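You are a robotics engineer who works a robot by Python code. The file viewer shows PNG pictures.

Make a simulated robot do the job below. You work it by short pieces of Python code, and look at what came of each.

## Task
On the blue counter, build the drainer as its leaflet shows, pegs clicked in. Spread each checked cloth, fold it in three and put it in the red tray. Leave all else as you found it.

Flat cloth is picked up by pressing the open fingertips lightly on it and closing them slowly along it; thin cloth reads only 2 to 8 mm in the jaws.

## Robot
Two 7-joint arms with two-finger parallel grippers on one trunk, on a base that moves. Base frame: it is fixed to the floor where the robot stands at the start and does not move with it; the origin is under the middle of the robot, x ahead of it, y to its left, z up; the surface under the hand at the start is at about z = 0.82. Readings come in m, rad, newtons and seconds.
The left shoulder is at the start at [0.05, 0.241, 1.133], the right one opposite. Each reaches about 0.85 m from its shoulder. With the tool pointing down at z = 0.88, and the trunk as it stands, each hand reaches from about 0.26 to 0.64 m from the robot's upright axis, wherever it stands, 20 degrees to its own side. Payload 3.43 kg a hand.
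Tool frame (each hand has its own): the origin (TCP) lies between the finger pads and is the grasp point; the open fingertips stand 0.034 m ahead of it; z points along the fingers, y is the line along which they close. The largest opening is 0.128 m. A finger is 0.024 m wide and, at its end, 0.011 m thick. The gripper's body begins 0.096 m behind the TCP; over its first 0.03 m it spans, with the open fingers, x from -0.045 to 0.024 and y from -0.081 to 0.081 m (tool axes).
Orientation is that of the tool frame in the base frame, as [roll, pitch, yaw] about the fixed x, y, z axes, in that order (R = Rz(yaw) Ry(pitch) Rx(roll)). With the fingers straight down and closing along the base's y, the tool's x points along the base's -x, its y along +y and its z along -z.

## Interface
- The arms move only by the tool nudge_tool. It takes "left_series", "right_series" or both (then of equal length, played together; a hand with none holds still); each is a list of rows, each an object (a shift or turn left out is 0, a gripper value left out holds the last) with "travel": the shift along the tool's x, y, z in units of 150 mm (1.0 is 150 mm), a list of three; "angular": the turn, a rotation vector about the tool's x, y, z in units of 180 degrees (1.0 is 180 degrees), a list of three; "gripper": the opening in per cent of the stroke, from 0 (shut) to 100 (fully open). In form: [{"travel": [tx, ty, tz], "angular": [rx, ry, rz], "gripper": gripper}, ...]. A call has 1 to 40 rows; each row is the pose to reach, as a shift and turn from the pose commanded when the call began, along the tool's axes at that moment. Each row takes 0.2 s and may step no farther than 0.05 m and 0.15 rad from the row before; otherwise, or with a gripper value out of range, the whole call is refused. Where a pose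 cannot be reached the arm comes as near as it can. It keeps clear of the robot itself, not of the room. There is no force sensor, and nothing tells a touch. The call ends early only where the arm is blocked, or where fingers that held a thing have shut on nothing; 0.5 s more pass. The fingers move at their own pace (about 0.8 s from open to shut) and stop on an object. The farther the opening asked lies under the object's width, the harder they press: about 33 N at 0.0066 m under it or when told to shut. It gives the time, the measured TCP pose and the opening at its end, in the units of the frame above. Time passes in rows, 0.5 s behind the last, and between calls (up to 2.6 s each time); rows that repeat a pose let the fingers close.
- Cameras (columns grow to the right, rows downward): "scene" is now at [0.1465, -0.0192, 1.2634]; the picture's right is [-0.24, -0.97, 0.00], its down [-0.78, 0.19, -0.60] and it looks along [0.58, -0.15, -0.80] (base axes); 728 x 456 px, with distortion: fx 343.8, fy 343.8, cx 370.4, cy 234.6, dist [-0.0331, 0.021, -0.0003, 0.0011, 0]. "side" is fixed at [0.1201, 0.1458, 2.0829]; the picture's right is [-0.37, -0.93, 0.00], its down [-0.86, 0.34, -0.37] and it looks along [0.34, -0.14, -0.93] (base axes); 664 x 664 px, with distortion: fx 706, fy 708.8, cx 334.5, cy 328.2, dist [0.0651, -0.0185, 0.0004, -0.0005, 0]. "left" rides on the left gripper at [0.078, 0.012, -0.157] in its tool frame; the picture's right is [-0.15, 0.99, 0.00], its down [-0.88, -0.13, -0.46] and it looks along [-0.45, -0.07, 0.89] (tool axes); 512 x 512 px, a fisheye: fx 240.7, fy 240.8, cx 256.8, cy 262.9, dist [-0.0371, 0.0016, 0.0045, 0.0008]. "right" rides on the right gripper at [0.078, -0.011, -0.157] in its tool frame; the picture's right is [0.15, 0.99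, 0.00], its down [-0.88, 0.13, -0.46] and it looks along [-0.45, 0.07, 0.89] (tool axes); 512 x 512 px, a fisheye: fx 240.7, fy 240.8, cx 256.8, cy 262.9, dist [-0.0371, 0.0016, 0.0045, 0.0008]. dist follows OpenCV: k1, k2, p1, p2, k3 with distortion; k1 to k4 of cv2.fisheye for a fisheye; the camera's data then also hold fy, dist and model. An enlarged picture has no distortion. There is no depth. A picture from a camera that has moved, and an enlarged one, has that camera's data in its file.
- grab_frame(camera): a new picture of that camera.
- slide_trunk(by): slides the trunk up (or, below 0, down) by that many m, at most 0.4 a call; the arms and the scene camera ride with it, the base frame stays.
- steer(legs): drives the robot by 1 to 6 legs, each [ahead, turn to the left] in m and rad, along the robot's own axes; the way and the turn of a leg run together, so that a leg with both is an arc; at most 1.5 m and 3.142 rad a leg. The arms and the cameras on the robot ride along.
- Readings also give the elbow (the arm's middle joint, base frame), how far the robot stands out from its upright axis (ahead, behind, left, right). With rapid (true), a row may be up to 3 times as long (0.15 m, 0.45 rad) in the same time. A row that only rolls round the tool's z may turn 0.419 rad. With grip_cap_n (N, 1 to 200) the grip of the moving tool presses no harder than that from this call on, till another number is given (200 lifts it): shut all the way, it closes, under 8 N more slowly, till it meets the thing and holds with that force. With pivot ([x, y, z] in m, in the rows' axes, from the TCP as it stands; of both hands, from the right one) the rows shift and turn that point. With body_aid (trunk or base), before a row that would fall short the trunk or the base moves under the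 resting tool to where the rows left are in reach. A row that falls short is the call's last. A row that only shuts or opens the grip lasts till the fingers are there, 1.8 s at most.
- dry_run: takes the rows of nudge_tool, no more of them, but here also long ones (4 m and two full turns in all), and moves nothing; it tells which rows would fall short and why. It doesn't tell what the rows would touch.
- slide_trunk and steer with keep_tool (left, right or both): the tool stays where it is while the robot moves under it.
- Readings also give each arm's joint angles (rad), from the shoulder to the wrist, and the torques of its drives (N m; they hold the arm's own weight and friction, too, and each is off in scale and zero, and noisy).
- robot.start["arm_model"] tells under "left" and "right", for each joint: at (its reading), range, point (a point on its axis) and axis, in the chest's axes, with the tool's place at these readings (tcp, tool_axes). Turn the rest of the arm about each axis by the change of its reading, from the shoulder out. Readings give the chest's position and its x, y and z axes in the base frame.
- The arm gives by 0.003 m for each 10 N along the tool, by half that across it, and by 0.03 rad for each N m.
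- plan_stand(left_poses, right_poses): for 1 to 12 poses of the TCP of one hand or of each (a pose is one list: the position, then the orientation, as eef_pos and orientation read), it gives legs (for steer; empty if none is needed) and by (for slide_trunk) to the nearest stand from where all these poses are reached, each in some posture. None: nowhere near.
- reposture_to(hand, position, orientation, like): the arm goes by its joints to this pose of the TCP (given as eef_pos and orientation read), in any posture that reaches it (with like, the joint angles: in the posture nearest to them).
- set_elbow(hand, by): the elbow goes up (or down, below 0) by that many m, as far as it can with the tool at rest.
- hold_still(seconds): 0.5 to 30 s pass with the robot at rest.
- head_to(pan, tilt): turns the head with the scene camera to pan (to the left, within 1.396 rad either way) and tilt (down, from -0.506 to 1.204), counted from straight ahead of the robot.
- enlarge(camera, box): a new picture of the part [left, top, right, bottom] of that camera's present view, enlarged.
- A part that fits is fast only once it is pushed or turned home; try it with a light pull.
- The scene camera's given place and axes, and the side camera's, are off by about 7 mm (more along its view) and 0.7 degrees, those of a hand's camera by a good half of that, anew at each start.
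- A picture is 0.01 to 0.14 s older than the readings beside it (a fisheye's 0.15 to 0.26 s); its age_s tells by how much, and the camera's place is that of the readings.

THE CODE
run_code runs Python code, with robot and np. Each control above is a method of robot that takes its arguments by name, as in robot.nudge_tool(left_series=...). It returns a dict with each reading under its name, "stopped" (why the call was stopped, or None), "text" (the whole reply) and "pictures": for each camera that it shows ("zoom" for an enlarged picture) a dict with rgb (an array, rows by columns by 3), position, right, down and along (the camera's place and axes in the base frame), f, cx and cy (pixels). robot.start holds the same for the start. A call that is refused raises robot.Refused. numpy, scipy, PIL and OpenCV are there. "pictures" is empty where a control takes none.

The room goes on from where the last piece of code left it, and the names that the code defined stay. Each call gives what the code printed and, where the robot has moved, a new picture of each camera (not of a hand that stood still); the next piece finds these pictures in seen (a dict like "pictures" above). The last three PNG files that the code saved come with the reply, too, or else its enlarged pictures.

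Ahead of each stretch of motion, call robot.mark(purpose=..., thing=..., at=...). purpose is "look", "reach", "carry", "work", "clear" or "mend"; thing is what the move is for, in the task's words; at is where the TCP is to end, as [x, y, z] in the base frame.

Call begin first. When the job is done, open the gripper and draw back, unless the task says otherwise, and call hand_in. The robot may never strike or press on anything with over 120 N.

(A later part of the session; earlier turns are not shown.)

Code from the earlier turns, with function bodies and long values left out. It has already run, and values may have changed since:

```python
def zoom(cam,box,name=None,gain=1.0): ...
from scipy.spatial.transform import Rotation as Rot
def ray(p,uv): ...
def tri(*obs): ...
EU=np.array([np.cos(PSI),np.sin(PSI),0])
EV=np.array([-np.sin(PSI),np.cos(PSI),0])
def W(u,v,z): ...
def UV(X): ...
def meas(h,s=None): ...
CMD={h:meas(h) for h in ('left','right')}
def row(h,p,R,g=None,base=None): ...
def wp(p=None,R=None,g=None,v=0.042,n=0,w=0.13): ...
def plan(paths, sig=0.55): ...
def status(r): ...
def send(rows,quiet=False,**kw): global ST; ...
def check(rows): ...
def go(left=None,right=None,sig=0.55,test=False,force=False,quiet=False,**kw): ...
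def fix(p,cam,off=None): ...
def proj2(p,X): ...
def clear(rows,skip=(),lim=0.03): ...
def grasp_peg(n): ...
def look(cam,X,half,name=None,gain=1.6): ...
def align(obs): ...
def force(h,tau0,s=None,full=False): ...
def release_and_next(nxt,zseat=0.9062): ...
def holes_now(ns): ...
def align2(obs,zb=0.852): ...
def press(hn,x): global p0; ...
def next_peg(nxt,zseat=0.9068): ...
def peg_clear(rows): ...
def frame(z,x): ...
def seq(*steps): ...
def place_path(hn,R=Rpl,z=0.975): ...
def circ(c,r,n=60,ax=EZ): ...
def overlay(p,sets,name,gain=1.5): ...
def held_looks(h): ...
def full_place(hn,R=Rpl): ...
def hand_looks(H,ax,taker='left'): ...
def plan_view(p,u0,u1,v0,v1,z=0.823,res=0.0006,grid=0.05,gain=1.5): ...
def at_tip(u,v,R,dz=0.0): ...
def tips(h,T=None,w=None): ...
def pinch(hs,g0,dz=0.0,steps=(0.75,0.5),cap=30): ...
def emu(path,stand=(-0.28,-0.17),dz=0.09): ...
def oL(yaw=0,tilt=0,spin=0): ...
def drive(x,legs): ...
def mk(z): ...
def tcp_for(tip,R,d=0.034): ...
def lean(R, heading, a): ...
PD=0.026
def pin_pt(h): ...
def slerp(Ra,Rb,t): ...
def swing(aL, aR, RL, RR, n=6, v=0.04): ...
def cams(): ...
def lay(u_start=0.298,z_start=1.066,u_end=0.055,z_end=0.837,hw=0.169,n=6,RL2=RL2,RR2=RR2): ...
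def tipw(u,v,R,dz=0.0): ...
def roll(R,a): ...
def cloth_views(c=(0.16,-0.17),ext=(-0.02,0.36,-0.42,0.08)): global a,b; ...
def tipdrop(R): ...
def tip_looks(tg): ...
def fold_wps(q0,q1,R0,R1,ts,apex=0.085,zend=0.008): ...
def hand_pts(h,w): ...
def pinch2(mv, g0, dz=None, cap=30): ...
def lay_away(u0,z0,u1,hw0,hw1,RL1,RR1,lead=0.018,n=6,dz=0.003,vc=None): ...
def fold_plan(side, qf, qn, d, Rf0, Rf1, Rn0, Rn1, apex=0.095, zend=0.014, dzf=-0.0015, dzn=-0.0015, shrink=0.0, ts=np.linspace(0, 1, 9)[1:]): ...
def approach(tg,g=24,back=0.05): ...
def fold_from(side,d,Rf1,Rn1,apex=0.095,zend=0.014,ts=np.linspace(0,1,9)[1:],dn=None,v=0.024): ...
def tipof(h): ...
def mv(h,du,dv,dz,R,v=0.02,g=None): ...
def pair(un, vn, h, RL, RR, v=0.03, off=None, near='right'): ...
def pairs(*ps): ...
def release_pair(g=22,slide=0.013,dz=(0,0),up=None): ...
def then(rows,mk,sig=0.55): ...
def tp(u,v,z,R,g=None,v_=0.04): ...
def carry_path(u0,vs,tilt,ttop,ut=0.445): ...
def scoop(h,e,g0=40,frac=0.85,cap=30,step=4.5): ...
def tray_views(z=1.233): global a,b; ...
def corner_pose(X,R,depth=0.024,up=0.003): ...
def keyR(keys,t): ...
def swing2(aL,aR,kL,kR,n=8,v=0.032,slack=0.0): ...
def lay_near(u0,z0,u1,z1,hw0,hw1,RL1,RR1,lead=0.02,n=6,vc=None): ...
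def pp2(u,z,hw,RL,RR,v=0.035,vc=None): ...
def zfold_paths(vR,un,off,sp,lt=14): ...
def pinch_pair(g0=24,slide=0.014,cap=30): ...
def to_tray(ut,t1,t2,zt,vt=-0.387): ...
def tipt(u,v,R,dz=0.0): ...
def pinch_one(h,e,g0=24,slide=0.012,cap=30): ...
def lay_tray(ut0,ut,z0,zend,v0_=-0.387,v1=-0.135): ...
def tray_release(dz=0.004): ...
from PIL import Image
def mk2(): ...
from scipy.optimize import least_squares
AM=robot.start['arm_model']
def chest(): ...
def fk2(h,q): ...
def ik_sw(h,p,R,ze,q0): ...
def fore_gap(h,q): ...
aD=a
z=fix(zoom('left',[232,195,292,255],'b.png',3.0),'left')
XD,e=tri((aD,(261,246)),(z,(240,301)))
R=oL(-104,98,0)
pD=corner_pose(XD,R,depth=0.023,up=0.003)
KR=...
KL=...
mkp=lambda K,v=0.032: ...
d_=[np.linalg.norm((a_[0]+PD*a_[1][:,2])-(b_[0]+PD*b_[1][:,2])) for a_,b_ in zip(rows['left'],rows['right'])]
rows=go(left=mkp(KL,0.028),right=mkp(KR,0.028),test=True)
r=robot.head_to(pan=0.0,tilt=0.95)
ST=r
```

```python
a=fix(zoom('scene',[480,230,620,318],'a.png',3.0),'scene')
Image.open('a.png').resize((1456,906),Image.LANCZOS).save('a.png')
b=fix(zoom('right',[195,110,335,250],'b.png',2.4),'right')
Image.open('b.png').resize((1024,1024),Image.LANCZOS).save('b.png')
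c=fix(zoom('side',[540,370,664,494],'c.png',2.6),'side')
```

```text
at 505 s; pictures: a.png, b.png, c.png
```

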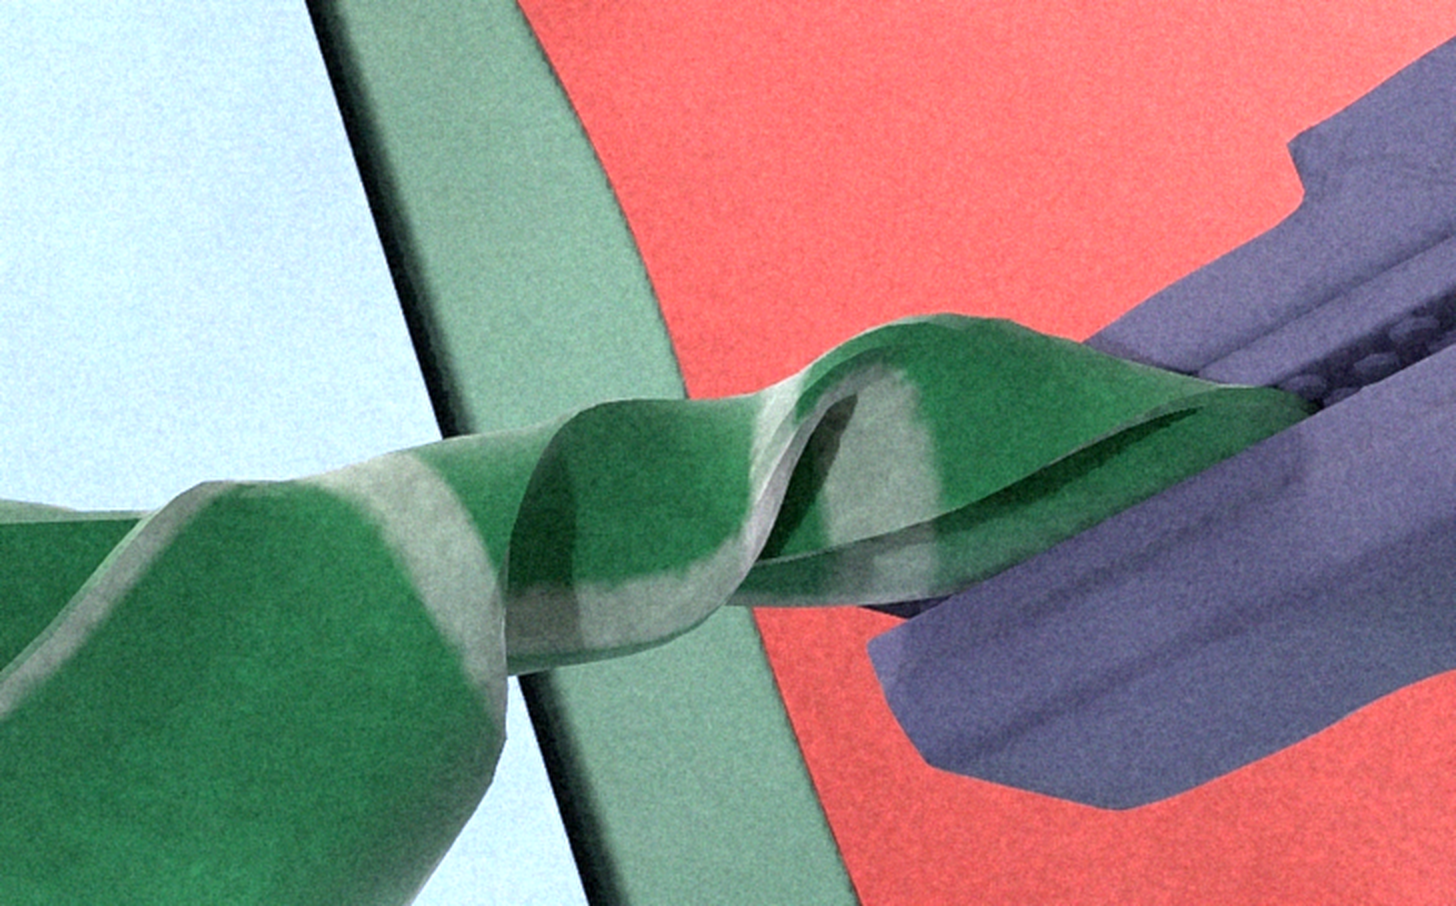

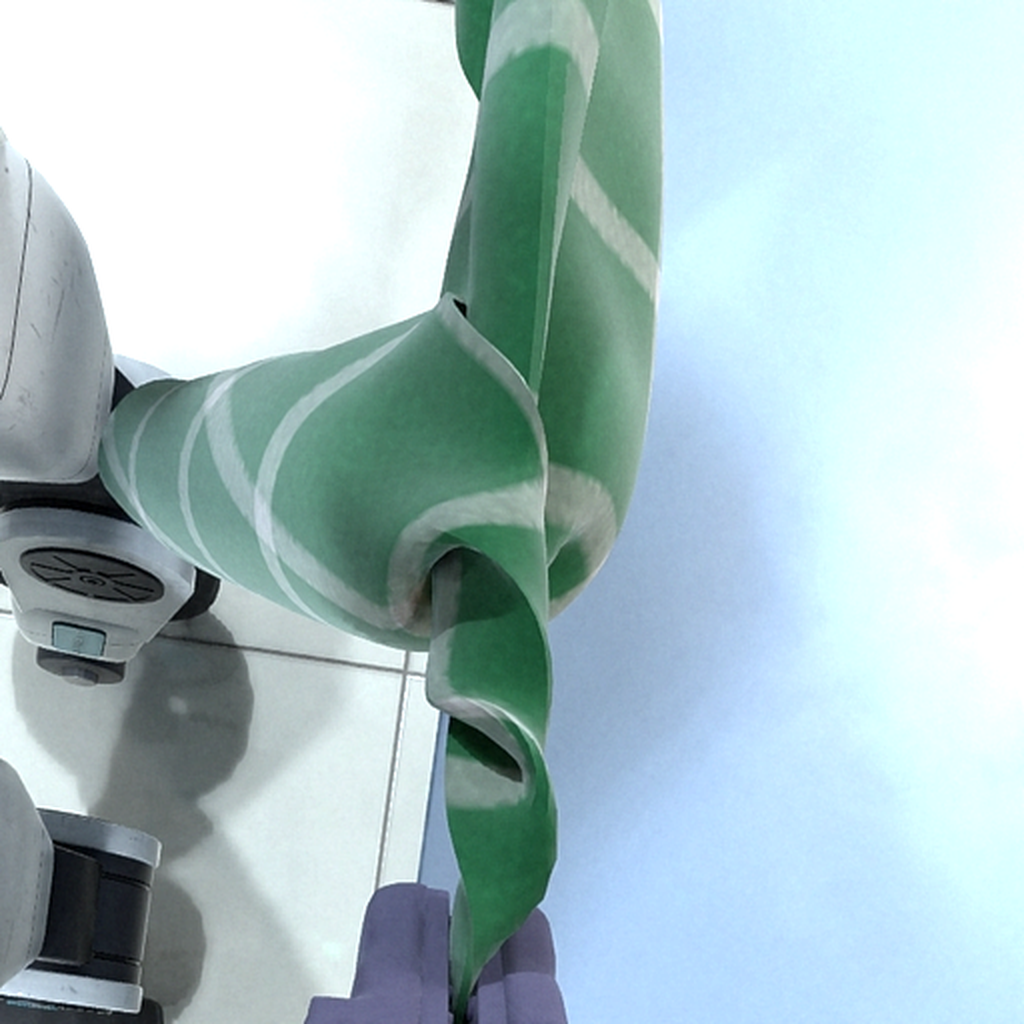

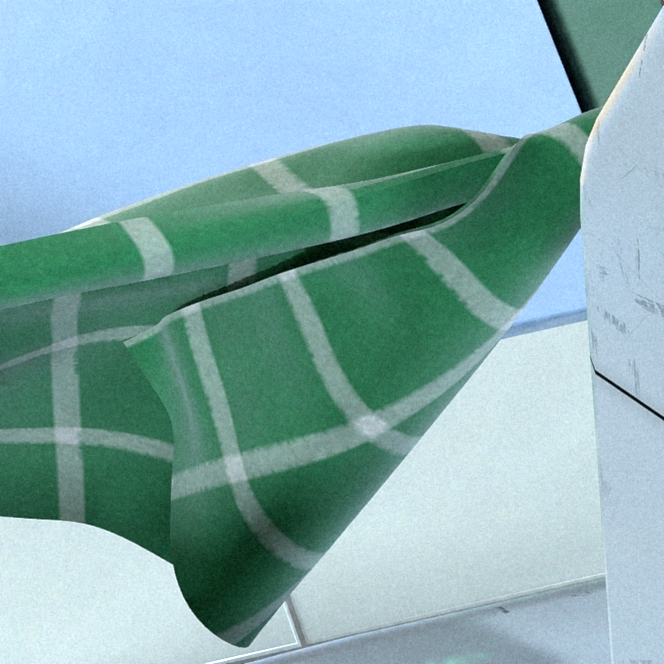

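```python
def Rh(h,t,s): return lean(oL(h,t,180),h-90,s)
KR=[(0.08,-0.305,1.22,Rh(86,24,3)),(0.155,-0.255,1.32,Rh(76,21,8))]
KL=[(0.04,-0.005,1.10,oL(-82,48,0)),(0.085,-0.055,1.09,oL(-72,60,0))]
rowsA=go(left=mkp(KL),right=mkp(KR),test=True)
print(np.round([np.linalg.norm((a_[0]+PD*a_[1][:,2])-(b_[0]+PD*b_[1][:,2])) for a_,b_ in zip(rowsA['left'],rowsA['right'])],3))
KR2=[(0.185,-0.235,1.345,Rh(10,8,12)),(0.195,-0.225,1.35,Rh(-55,-15,12)),(0.20,-0.22,1.35,Rh(-98,-42,18)),(0.20,-0.22,1.35,Rh(-106,-66,26))]
KL2=[(0.085,-0.02,1.08,oL(-68,66,0)),(0.10,-0.015,1.065,oL(-65,72,0)),(0.115,-0.025,1.05,oL(-62,78,0)),(0.13,-0.04,1.04,oL(-60,82,0))]
def mkq(K,v=0.035,w=0.16): return [wp(tcp_for(W(u,vv,z),R,PD),R,v=v,w=w) for u,vv,z,R in K]
r0={'left':rowsA['left']+[(*rowsA['left'][-1][:2],34)],'right':rowsA['right']+[(*rowsA['right'][-1][:2],None)]}
r1=then(r0,lambda:{'left':mkq(KL2,w=0.14),'right':mkq(KR2,w=0.14)})
print(len(r1['left']),check(r1));clear(r1,lim=0.05)
Rf=KR2[-1][3];uvz=lambda d:np.round([d@EU,d@EV,d[2]],2)
print('fingers',uvz(Rf[:,2]),'b',uvz(np.cos(np.radians(72))*Rf[:,2]+np.sin(np.radians(72))*Rf[:,0]))
for ze in (1.2,1.3,1.4,1.5):
    q,e=ik_sw('right',r1['right'][-1][0],Rf,ze,[2.6,0.3,-2.1,1.2,-0.7,1.0,2.5]);print(ze,np.round(q,2),round(e,4))
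```

```text
11 rows: every row is in reach
[0.353 0.344 0.336 0.33  0.326 0.322 0.314 0.31  0.309 0.311 0.313]
43 right hand would fall short: row 23, 24, 25, 26, 27, 28, 29, 30, 31, 32, 33, 34, 35, 36, 37, 38 (row 23: joint 3, 6 at its end (1 is at the shoulder); short by 0.004 m and 0.14 rad; another posture of the arm reaches the last pose; with body_aid the robot looks for a place from which the rows are in reach)
clearance: {'l:GNR': (0.047, 40)}
fingers [ 0.08  0.93 -0.37] b [-0.45  0.02 -0.89]
1.2 [ 1.61  0.78 -0.93  1.56 -0.8   1.2   3.  ] 0.0877
1.3 [ 1.91  0.86 -1.33  1.57 -0.6   1.09  2.95] 0.0
1.4 [ 2.49  0.79 -2.18  1.57  0.05  0.97  2.49] 0.0
1.5 [ 2.71  0.61 -2.57  1.57  0.42  1.04  2.23] 0.0207
at 505 s; pictures: scene, side
```

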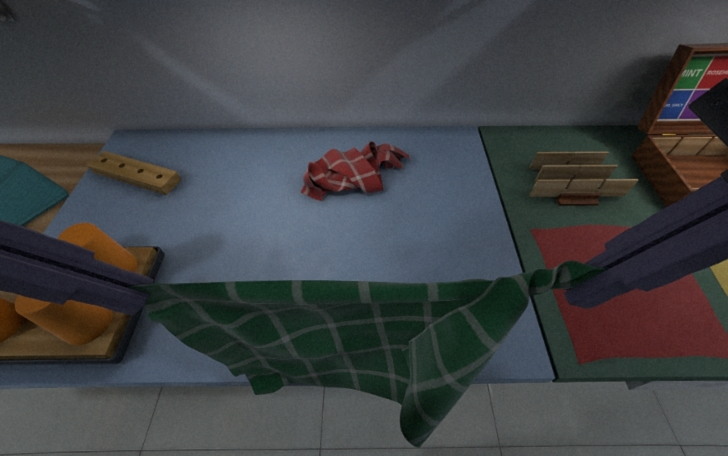

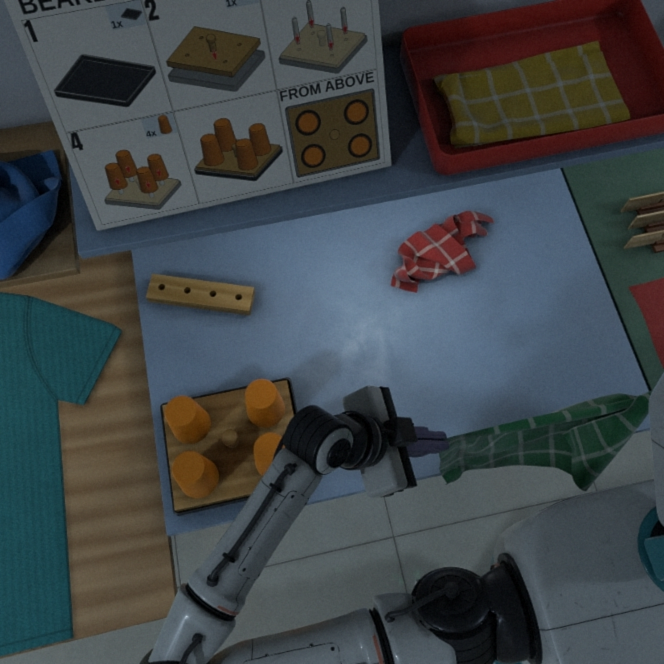

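```python
def Rg(h,hd,t): return lean(oL(h,0,180),hd,t)
KR2=[(0.185,-0.235,1.335,Rg(15,20,16)),(0.195,-0.225,1.335,Rg(-45,10,13)),(0.20,-0.22,1.335,Rg(-98,50,24)),(0.20,-0.22,1.34,Rg(-108,76,48)),(0.20,-0.22,1.345,Rh(-106,-66,26))]
KL2=[(0.082,-0.025,1.085,oL(-69,65,0)),(0.09,-0.02,1.075,oL(-66,70,0)),(0.105,-0.025,1.065,oL(-63,74,0)),(0.118,-0.035,1.055,oL(-61,78,0)),(0.13,-0.05,1.045,oL(-60,82,0))]
r1=then(r0,lambda:{'left':mkq(KL2,w=0.14),'right':mkq(KR2,w=0.14)})
n0=len(r0['left'])
print(len(r1['left']),n0,check(r1));clear(r1,lim=0.05)
old=dict(CMD)
try:
    print(robot.dry_run(right_series=[row('right',*x) for x in r1['right'][::2]+[r1['right'][-1]]])['text'][:400])
finally: CMD.update(old)
```

```text
44 12 right hand would fall short: row 32, 33, 34, 35, 36, 37, 38 (row 32: joint 6, 7 at its end (1 is at the shoulder); short by 0.001 m and 0.506 rad; another posture of the arm reaches the last pose; with body_aid the robot looks for a place from which the rows are in reach)
clearance: {}
right hand would fall short: row 18, 19, 20, 21, 22 (row 18: joint 6, 7 at its end (1 is at the shoulder); short by 0.002 m and 0.489 rad; another posture of the arm reaches the last pose; with body_aid the robot looks for a place from which the rows are in reach)
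at 505 s; pictures: scene, side
```

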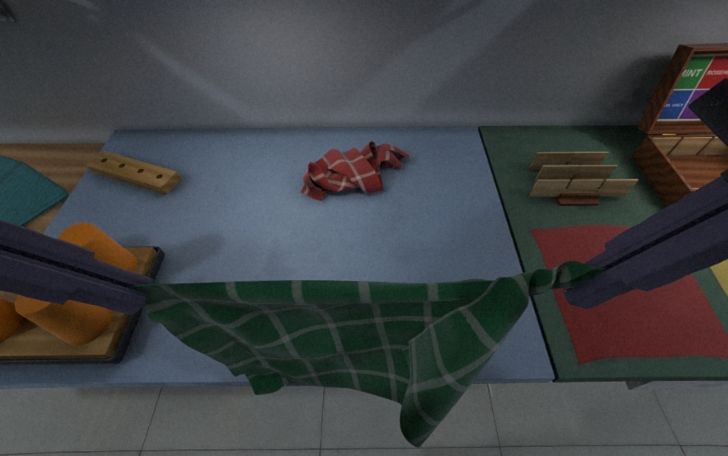

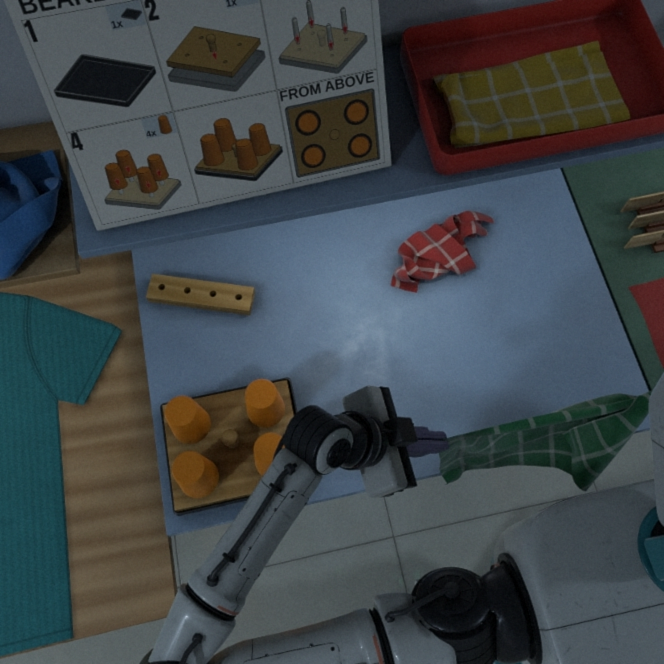

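```python
def track(h,rows,ze=None,step=2):
    q=np.array(ST[h+'_joint angles']);rg=np.array(AM[h]['range']);out=[]
    for i,(p,R,g) in enumerate(rows):
        q0=q.copy()
        def f(x):
            a_,b_,P_=fk2(h,x);return np.r_[(a_-p)*10,Rot.from_matrix(b_@R.T).as_rotvec(),(x-q0)*0.02]
        s=least_squares(f,np.clip(q0,rg[:,0]+1e-3,rg[:,1]-1e-3),bounds=(rg[:,0],rg[:,1]));q=s.x
        out.append(q)
        if i%step==0 or i==len(rows)-1: print(i+1,np.round(q,2),round(np.linalg.norm(s.fun[:6]),3),np.round(UV(fk2(h,q)[2][3]),2))
    return out
_=track('right',r1['right'])
```

```text
1 [ 2.51  1.3  -2.05  2.4  -0.89  1.31 -0.51] 0.0 [-0.15 -0.71  1.3 ]
3 [ 2.54  1.14 -1.99  2.26 -0.8   1.31 -0.49] 0.0 [-0.13 -0.69  1.34]
5 [ 2.56  0.99 -1.94  2.07 -0.74  1.35 -0.48] 0.0 [-0.11 -0.66  1.38]
7 [ 2.58  0.82 -1.91  1.87 -0.71  1.39 -0.45] 0.0 [-0.09 -0.63  1.41]
9 [ 2.6   0.65 -1.9   1.65 -0.71  1.45 -0.41] 0.0 [-0.08 -0.59  1.44]
11 [ 2.61  0.55 -1.9   1.51 -0.71  1.49 -0.4 ] 0.0 [-0.07 -0.56  1.46]
13 [ 2.61  0.54 -1.91  1.51 -0.71  1.49 -0.36] 0.0 [-0.08 -0.56  1.46]
15 [ 2.66  0.47 -1.97  1.47 -0.7   1.48 -0.13] 0.0 [-0.08 -0.54  1.47]
17 [ 2.7   0.39 -2.03  1.41 -0.67  1.48  0.12] 0.0 [-0.09 -0.52  1.48]
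19 [ 2.72  0.3  -2.09  1.33 -0.64  1.51  0.35] 0.0 [-0.09 -0.49  1.49]
21 [ 2.73  0.21 -2.15  1.24 -0.59  1.55  0.58] 0.0 [-0.09 -0.46  1.5 ]
23 [ 2.75  0.16 -2.21  1.2  -0.54  1.56  0.82] 0.0 [-0.09 -0.45  1.5 ]
25 [ 2.76  0.11 -2.27  1.16 -0.49  1.56  1.06] 0.0 [-0.09 -0.43  1.51]
27 [ 2.77  0.06 -2.33  1.12 -0.43  1.58  1.29] 0.0 [-0.09 -0.42  1.51]
29 [ 2.77  0.04 -2.38  1.1  -0.36  1.57  1.52] 0.0 [-0.09 -0.41  1.51]
31 [ 2.79  0.07 -2.43  1.14 -0.28  1.51  1.75] 0.0 [-0.1  -0.42  1.51]
33 [ 2.83  0.1  -2.48  1.2  -0.2   1.43  1.96] 0.0 [-0.11 -0.43  1.51]
35 [ 2.87  0.14 -2.53  1.28 -0.13  1.33  2.17] 0.0 [-0.12 -0.45  1.52]
37 [ 2.86  0.26 -2.54  1.37 -0.03  1.22  2.24] 0.0 [-0.12 -0.48  1.51]
39 [ 2.83  0.43 -2.53  1.47  0.08  1.1   2.23] 0.0 [-0.11 -0.53  1.49]
41 [ 2.75  0.55 -2.51  1.53  0.21  1.05  2.25] 0.0 [-0.1  -0.57  1.47]
43 [ 2.68  0.65 -2.49  1.58  0.33  1.01  2.26] 0.0 [-0.09 -0.59  1.44]
44 [ 2.66  0.67 -2.49  1.59  0.35  1.    2.26] 0.0 [-0.09 -0.6   1.44]
at 505 s; pictures: none, as the robot has not moved
```

```python
def series(h,rs):
    out=[];prev=np.zeros(3)
    for x in rs:
        r_=row(h,*x);a_=np.array(r_['angular'],float);n=np.linalg.norm(a_)
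        if n>1e-6:
            b_=a_*(1-2/n)
            if np.linalg.norm(b_-prev)<np.linalg.norm(a_-prev): a_=b_
        r_['angular']=[float(t) for t in a_];prev=a_;out.append(r_)
    return out
old=dict(CMD)
print(robot.dry_run(right_series=series('right',r1['right'][::2]+[r1['right'][-1]]))['text'][:400])
```

```text
every row is in reach
at 505 s; pictures: scene, side
```

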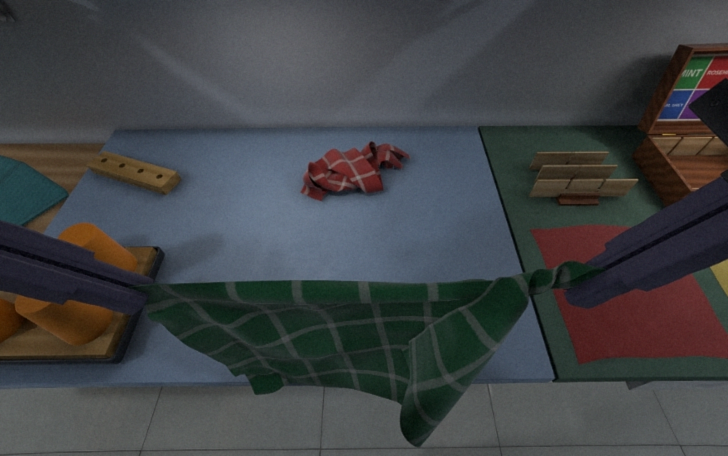

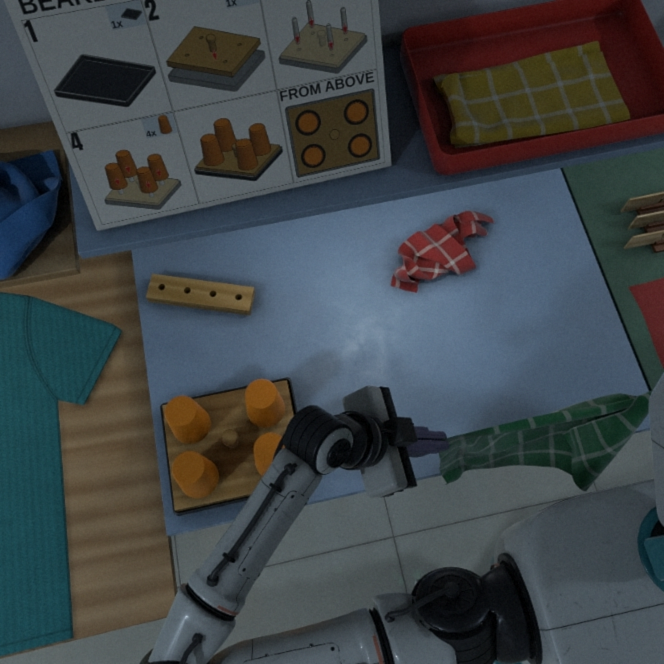

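```python
def send(rows,quiet=False,**kw):
    global ST
    hs=list(rows);N=len(rows[hs[0]])
    for i in range(0,N,40):
        a={h+'_series':series(h,rows[h][i:i+40]) for h in hs}
        r=robot.nudge_tool(**a,**kw);ST=r
        for h in hs:
            if r['stopped']: CMD[h]=meas(h,r)
            else: CMD[h]=rows[h][i:i+40][-1][:2]
        if r['stopped']: print(r['text']);break
    if not quiet: print(status(r))
    return r
def dry(left=None,right=None):
    return robot.dry_run(**{h+'_series':series(h,v) for h,v in (('left',left),('right',right)) if v})['text']
KR2=[(0.185,-0.24,1.335,Rg(15,20,16)),(0.195,-0.24,1.335,Rg(-45,10,13)),(0.20,-0.24,1.34,Rg(-98,50,24)),(0.20,-0.24,1.36,Rg(-108,76,48)),(0.20,-0.24,1.385,Rh(-106,-66,26))]
KL2=[(0.082,-0.025,1.085,oL(-69,65,0)),(0.09,-0.02,1.075,oL(-66,70,0)),(0.105,-0.03,1.065,oL(-63,74,0)),(0.118,-0.045,1.055,oL(-61,78,0)),(0.13,-0.07,1.045,oL(-60,82,0))]
r1=then(r0,lambda:{'left':mkq(KL2,w=0.135),'right':mkq(KR2,w=0.135)})
t=check(r1);print(len(r1['left']),t);clear(r1,lim=0.05)
if 'every row' in t:
    robot.mark(purpose='mend',thing='green checked cloth',at=list(map(float,r1['right'][-1][0])))
    send({h:r1[h][:n0] for h in r1})
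    rest={h:r1[h][n0:] for h in r1}
    A_=np.array([x['angular'] for x in series('right',rest['right'])])*np.pi;print(np.linalg.norm(np.diff(A_,axis=0),axis=1).max())
    send(rest)
    r=robot.head_to(pan=0.0,tilt=0.72);ST=r
    print(UV(np.array(r['left_elbow'])))
    a=look('left',W(0.2,-0.24,1.02),60,'a.png',2.6)
    b=look('scene',W(0.2,-0.24,1.1),200,'b.png',2.2)
    c=look('side',W(0.2,-0.24,1.1),110,'c.png',2.4)
```

```text
45 every row is in reach
clearance: {}
t 507.8 stopped=None
 left p=[ 0.3412 -0.1234  1.1022] dp(mm)=[-0.6 -1.  -0.8] dR(deg)=[-0.    0.1  -0.12] w=0.0431 q=[ 0.77   1.532 -0.77   2.416  2.121 -0.66  -0.668]
 right p=[ 0.3771 -0.3606  1.344 ] dp(mm)=[ 0.9 -0.1 -0. ] dR(deg)=[-0.17  0.34  0.16] w=0.0017 q=[ 2.606  0.539 -1.902  1.497 -0.703  1.496 -0.405]
0.2067396654197884
t 516.9 stopped=None
 left p=[ 0.3779 -0.143   1.0479] dp(mm)=[-0.3 -0.5 -0.7] dR(deg)=[0.31 0.01 0.17] w=0.0431 q=[-0.264  0.831  0.002  2.337  1.731 -0.637 -0.869]
 right p=[ 0.4245 -0.3688  1.3942] dp(mm)=[ 0.6  0.2 -0.3] dR(deg)=[-0.21 -0.    0.32] w=0.0017 q=[ 2.393  0.826 -1.951  1.459 -0.127  1.1    2.66 ]
[-0.2566  0.2953  1.016 ]
at 521 s; pictures: scene, right, left, side, a.png, b.png, c.png
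```

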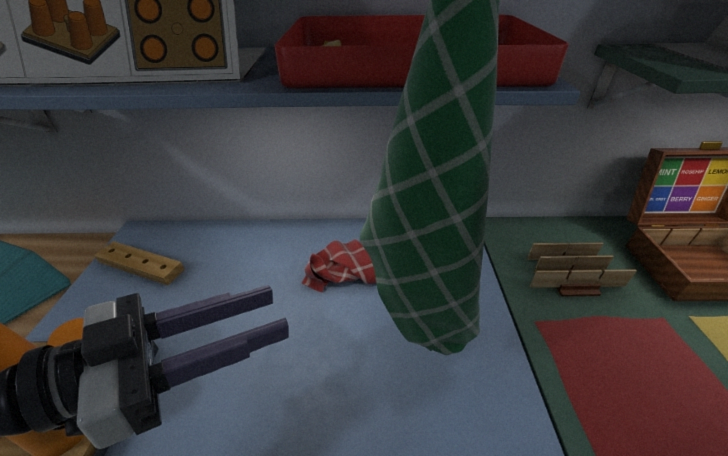

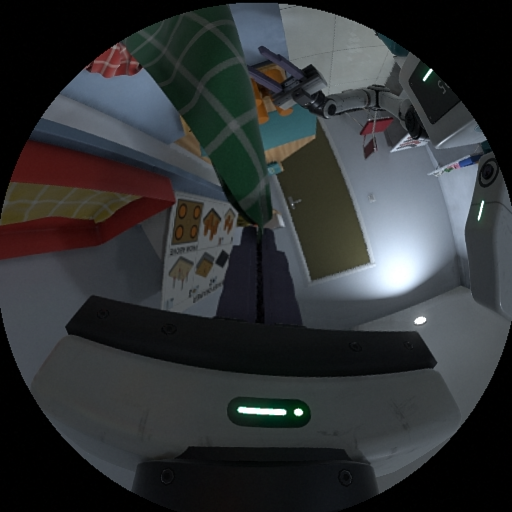

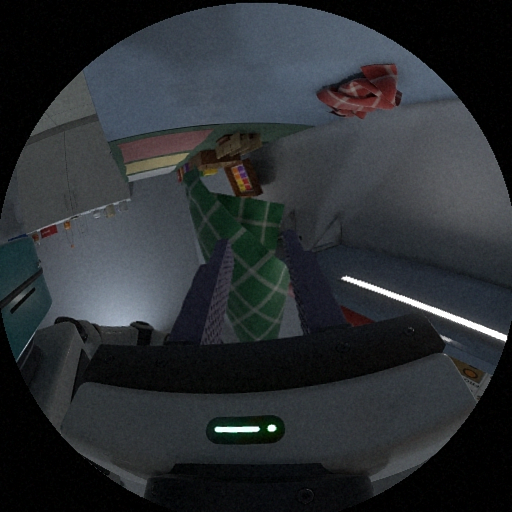

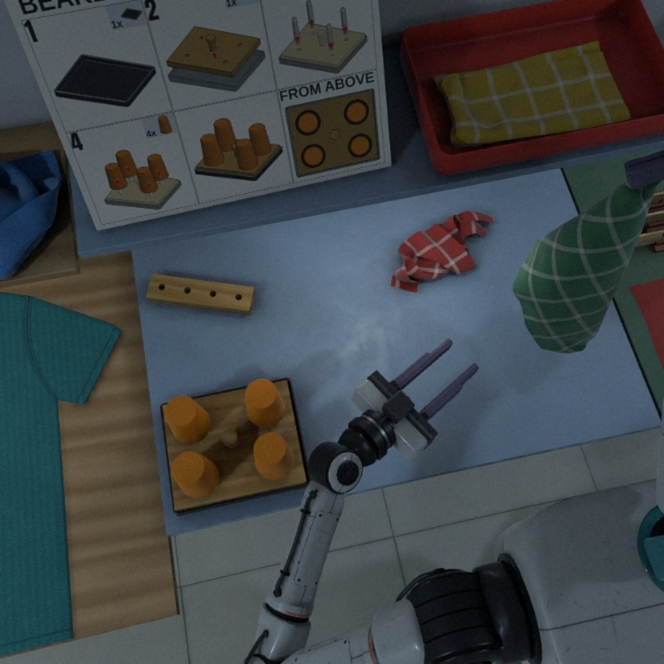

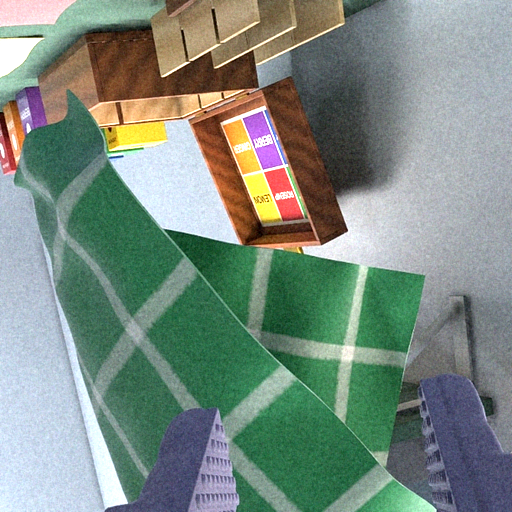

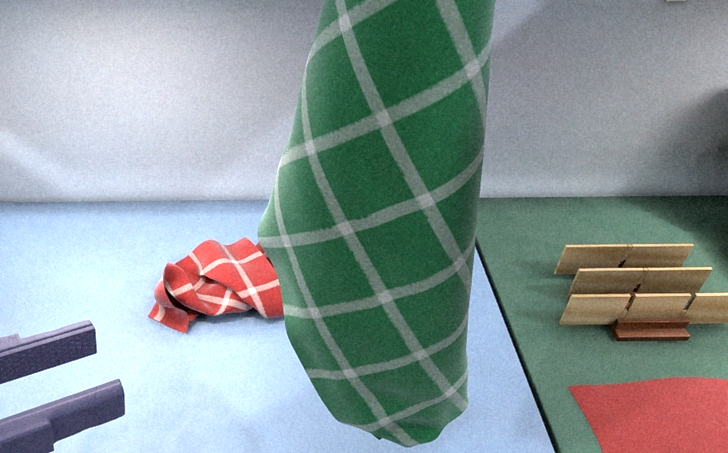

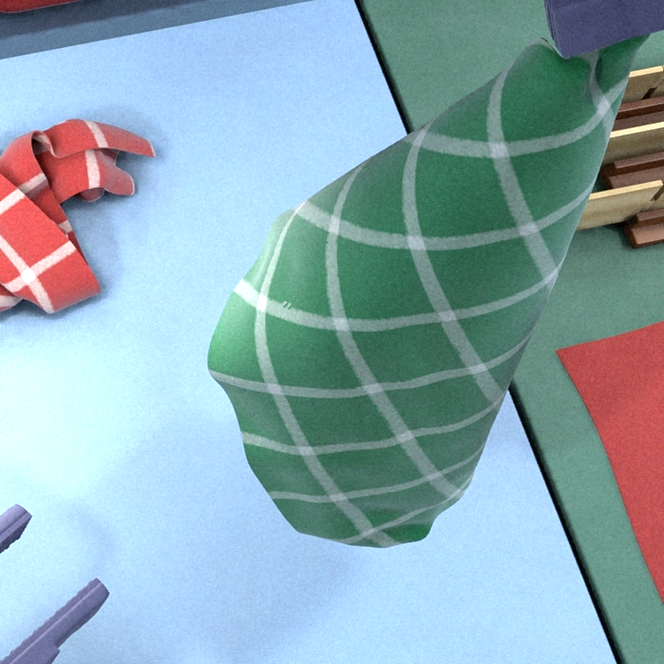

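```python
pr=pin_pt('right');print(UV(pr))
aD=a
for nm,uv in (('D',(426,274)),('s1',(363,266)),('s2',(265,248)),('l1',(408,358))):
    o,dd=ray(a,uv);print(nm,[ (np.round(UV(o+t*dd),3).tolist(),round(float(np.linalg.norm(o+t*dd-pr)),3)) for t in (0.40,0.44,0.48)])
z=fix(zoom('right',[170,110,310,250],'a.png',2.6),'right')
Image.open('a.png').resize((900,900),Image.LANCZOS).save('a.png')
z2=fix(zoom('right',[110,10,270,170],'b.png',2.6),'right')
z3=fix(zoom('left',[170,150,330,310],'c.png',2.6),'left')
Image.open('c.png').rotate(180).resize((900,900),Image.LANCZOS).save('c.png')
```

```text
[ 0.2   -0.24   1.385]
D [([0.27, -0.227, 1.029], 0.363), ([0.293, -0.26, 1.032], 0.365), ([0.316, -0.293, 1.036], 0.372)]
s1 [([0.249, -0.242, 1.022], 0.367), ([0.269, -0.276, 1.024], 0.369), ([0.289, -0.31, 1.027], 0.375)]
s2 [([0.213, -0.261, 1.008], 0.378), ([0.23, -0.298, 1.009], 0.381), ([0.247, -0.334, 1.011], 0.389)]
l1 [([0.258, -0.23, 1.063], 0.328), ([0.279, -0.263, 1.07], 0.326), ([0.301, -0.296, 1.077], 0.329)]
at 521 s; pictures: a.png, b.png, c.png
```

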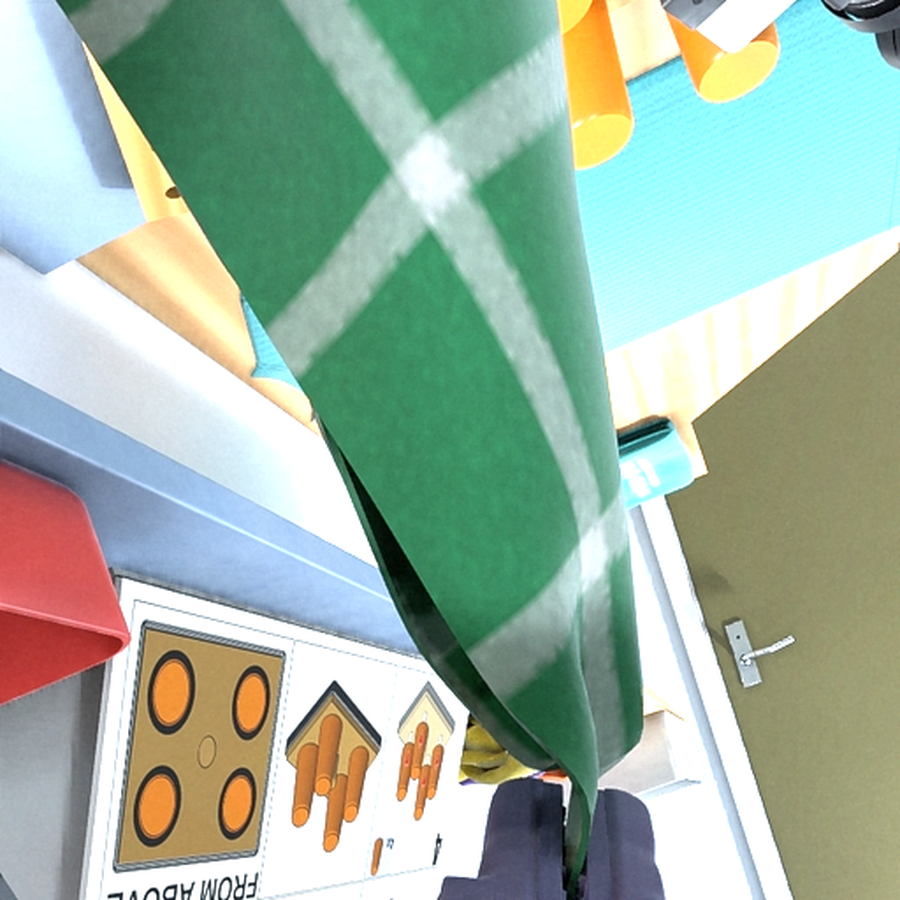

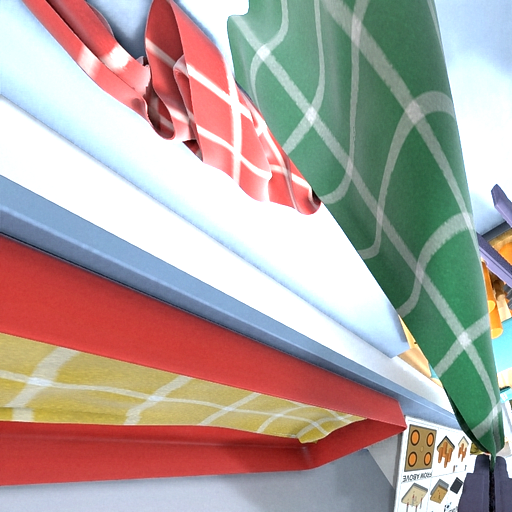

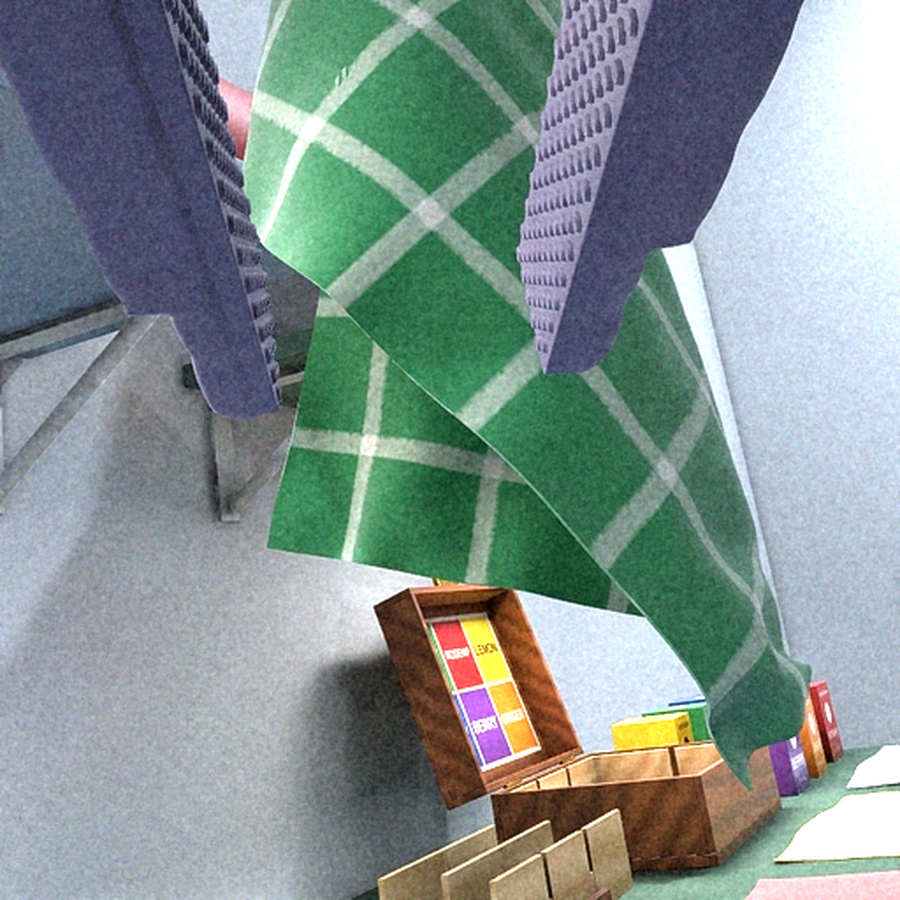

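```python
o,dd=ray(aD,(426,274));S=[o+t*dd for t in np.arange(0.36,0.52,0.01)]
z4=fix(zoom('right',[110,25,160,75],None),'right')
overlay(z4,[S],'a.png',2.2);Image.open('a.png').resize((1024,1024),Image.LANCZOS).save('a.png')
print([(np.round(UV(s_),3).tolist(),np.round(proj2(z4,np.array([s_]))[0]*2).tolist()) for s_ in S[::2]])
for dh,(u,v,zz) in ((45,(0.16,-0.27,1.385)),(60,(0.15,-0.27,1.385)),(60,(0.15,-0.22,1.36))):
    Rq=Rh(-106+dh,-66,26)
    rows=go(right=mkq([(u,v,zz,Rq)]),test=True);clear(rows,lim=0.05)
```

```text
[([0.248, -0.194, 1.025], [976.0, 392.0]), ([0.259, -0.211, 1.027], [909.0, 352.0]), ([0.27, -0.227, 1.029], [833.0, 306.0]), ([0.282, -0.243, 1.03], [746.0, 254.0]), ([0.293, -0.26, 1.032], [646.0, 195.0]), ([0.304, -0.276, 1.034], [530.0, 126.0]), ([0.316, -0.293, 1.036], [393.0, 44.0]), ([0.327, -0.309, 1.037], [230.0, -53.0]), ([0.338, -0.325, 1.039], [31.0, -172.0])]
7 rows: right hand would fall short: row 7 (row 7: joint 6 at its end (1 is at the shoulder); short by 0.002 m and 0.07 rad; no clear posture reaches the last pose from here; it does with the base 0.1 m ahead and 0.0 to the left; it does with the tool turned by [-0.07, -0.14, -0.209] rad about the base axes; with body_aid the robot looks for a place from which the rows are in reach)
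clearance: {}
9 rows: right hand would fall short: row 7, 8, 9 (row 7: joint 6 at its end (1 is at the shoulder); short by 0.005 m and 0.175 rad; no clear posture reaches the last pose from here; it does with the base 0.1 m ahead and 0.0 to the left; it does with the tool turned by [-0.052, -0.297, -0.436] rad about the base axes; with body_aid the robot looks for a place from which the rows are in reach)
clearance: {}
9 rows: right hand would fall short: row 7, 8, 9 (row 7: joint 6 at its end (1 is at the shoulder); short by 0.003 m and 0.087 rad; no clear posture reaches the last pose from here; it does with the base 0.1 m ahead and 0.0 to the left; it does with the tool turned by [-0.052, -0.297, -0.436] rad about the base axes; with body_aid the robot looks for a place from which the rows are in reach)
clearance: {}
at 521 s; pictures: scene, side, a.png
```

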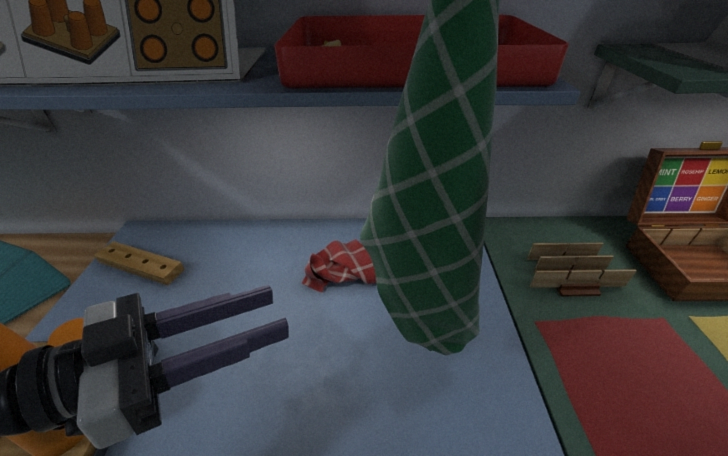

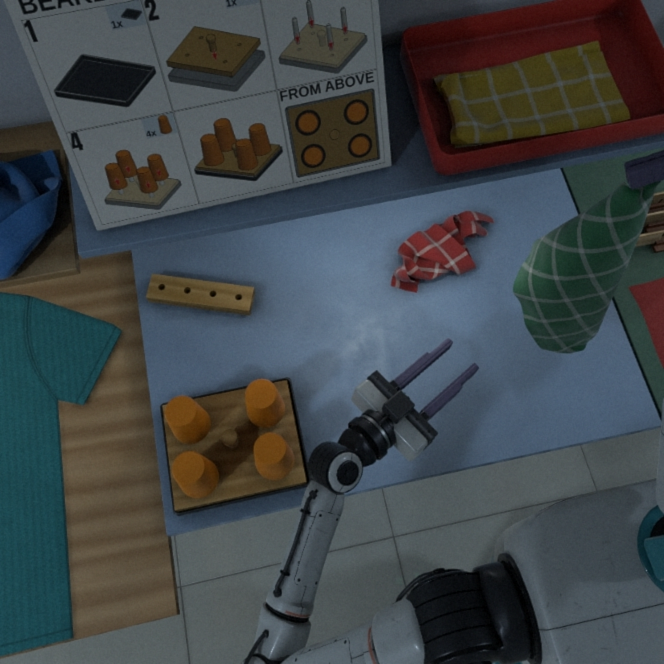

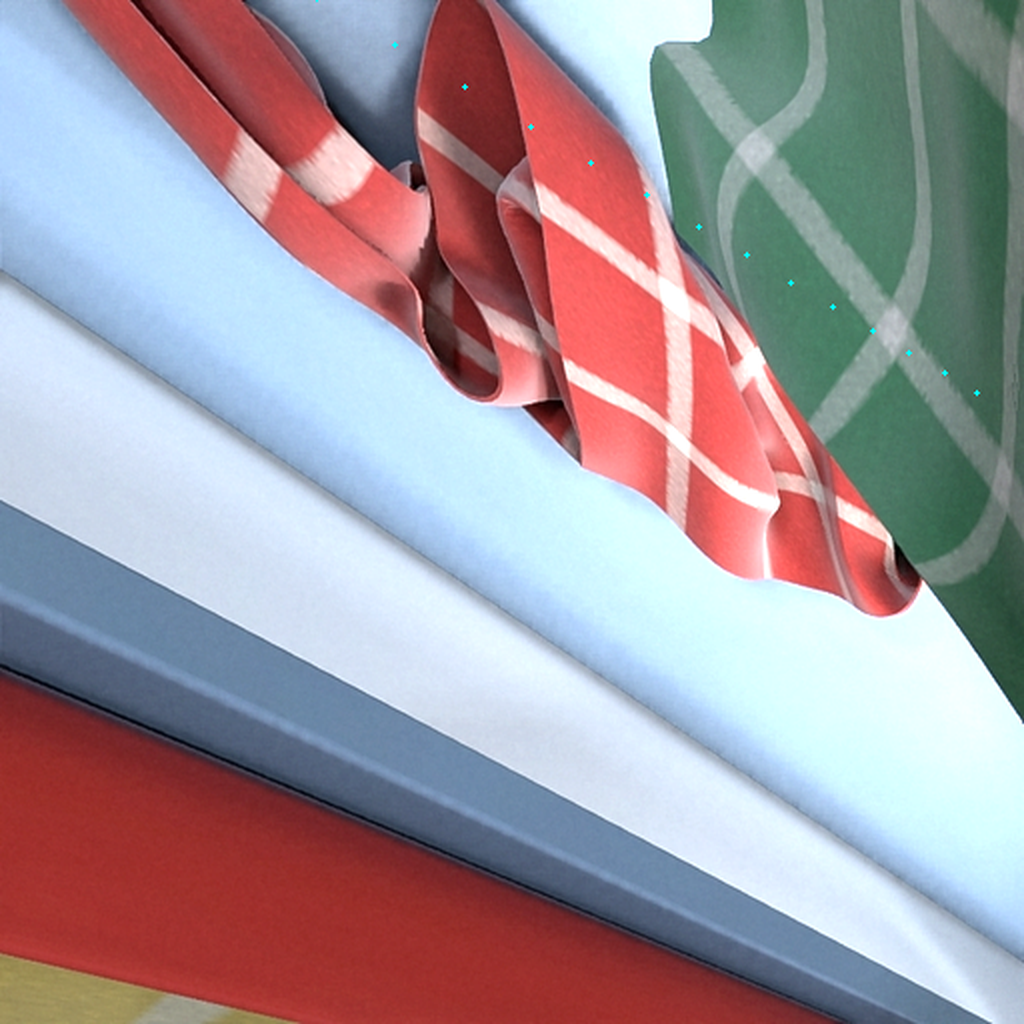

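```python
S1,e=tri((aD,(363,266)),(z4,(340,22)));print('s1',UV(S1),e)
X1,e=tri((aD,(347,353)),(z4,(377,76)));print('x1',UV(X1),e)
X2,e=tri((aD,(255,340)),(z4,(410,28)));print('x2?',UV(X2),e)
o,dd=ray(aD,(426,274))
for t in np.arange(0.39,0.45,0.01): Y=o+t*dd;print(np.round(UV(Y),3),round(np.linalg.norm(Y-S1),4))
```

```text
s1 [ 0.2641 -0.2656  1.0241] [0.0012, 0.0012]
x1 [ 0.2522 -0.2697  1.0627] [0.0017, 0.0017]
x2? [ 0.2192 -0.2731  1.0525] [0.0127, 0.0127]
[ 0.265 -0.219  1.028] 0.047
[ 0.27  -0.227  1.029] 0.0394
[ 0.276 -0.235  1.03 ] 0.0331
[ 0.282 -0.243  1.03 ] 0.029
[ 0.287 -0.252  1.031] 0.0281
[ 0.293 -0.26   1.032] 0.0306
at 521 s; pictures: none, as the robot has not moved
```

```python
Rq=Rh(-72,-66,26)
KR=[(0.175,-0.25,1.385,slerp(CMD['right'][1],Rq,0.5)),(0.15,-0.255,1.385,Rq)]
L=[tp(0.18,-0.09,1.04,oL(-78,82,0)),tp(0.224,-0.13,1.036,oL(-94,82,0),32)]
rows=go(left=L,right=mkq(KR,w=0.1),test=True);clear(rows,lim=0.06)
if 'every row' in check(rows):
    robot.mark(purpose='reach',thing='green checked cloth',at=list(map(float,rows['left'][-1][0])))
    send(rows)
    r=robot.hold_still(seconds=0.8);print(UV(np.array(r['left_elbow'])))
    Dg=W(0.219,-0.21,1.03)
    a=look('left',Dg,50,'a.png',2.4)
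    b=look('scene',Dg,90,'b.png',2.2)
    c=look('side',Dg,70,'c.png',2.4)
```

```text
8 rows: every row is in reach
clearance: {}
t 523.2 stopped=None
 left p=[ 0.4767 -0.2125  1.0401] dp(mm)=[-0.8 -0.8 -0.1] dR(deg)=[ 0.18 -0.04 -0.08] w=0.0403 q=[ 0.635  0.492 -0.431  1.407  2.033 -1.391 -1.274]
 right p=[ 0.3871 -0.375   1.3944] dp(mm)=[ 0.8  0.2 -0.1] dR(deg)=[-0.04  0.07  0.17] w=0.0017 q=[ 2.169  0.571 -1.819  0.991  0.047  1.77   2.358]
[-0.0431  0.2068  1.011 ]
at 525 s; pictures: scene, right, left, side, a.png, b.png, c.png
```

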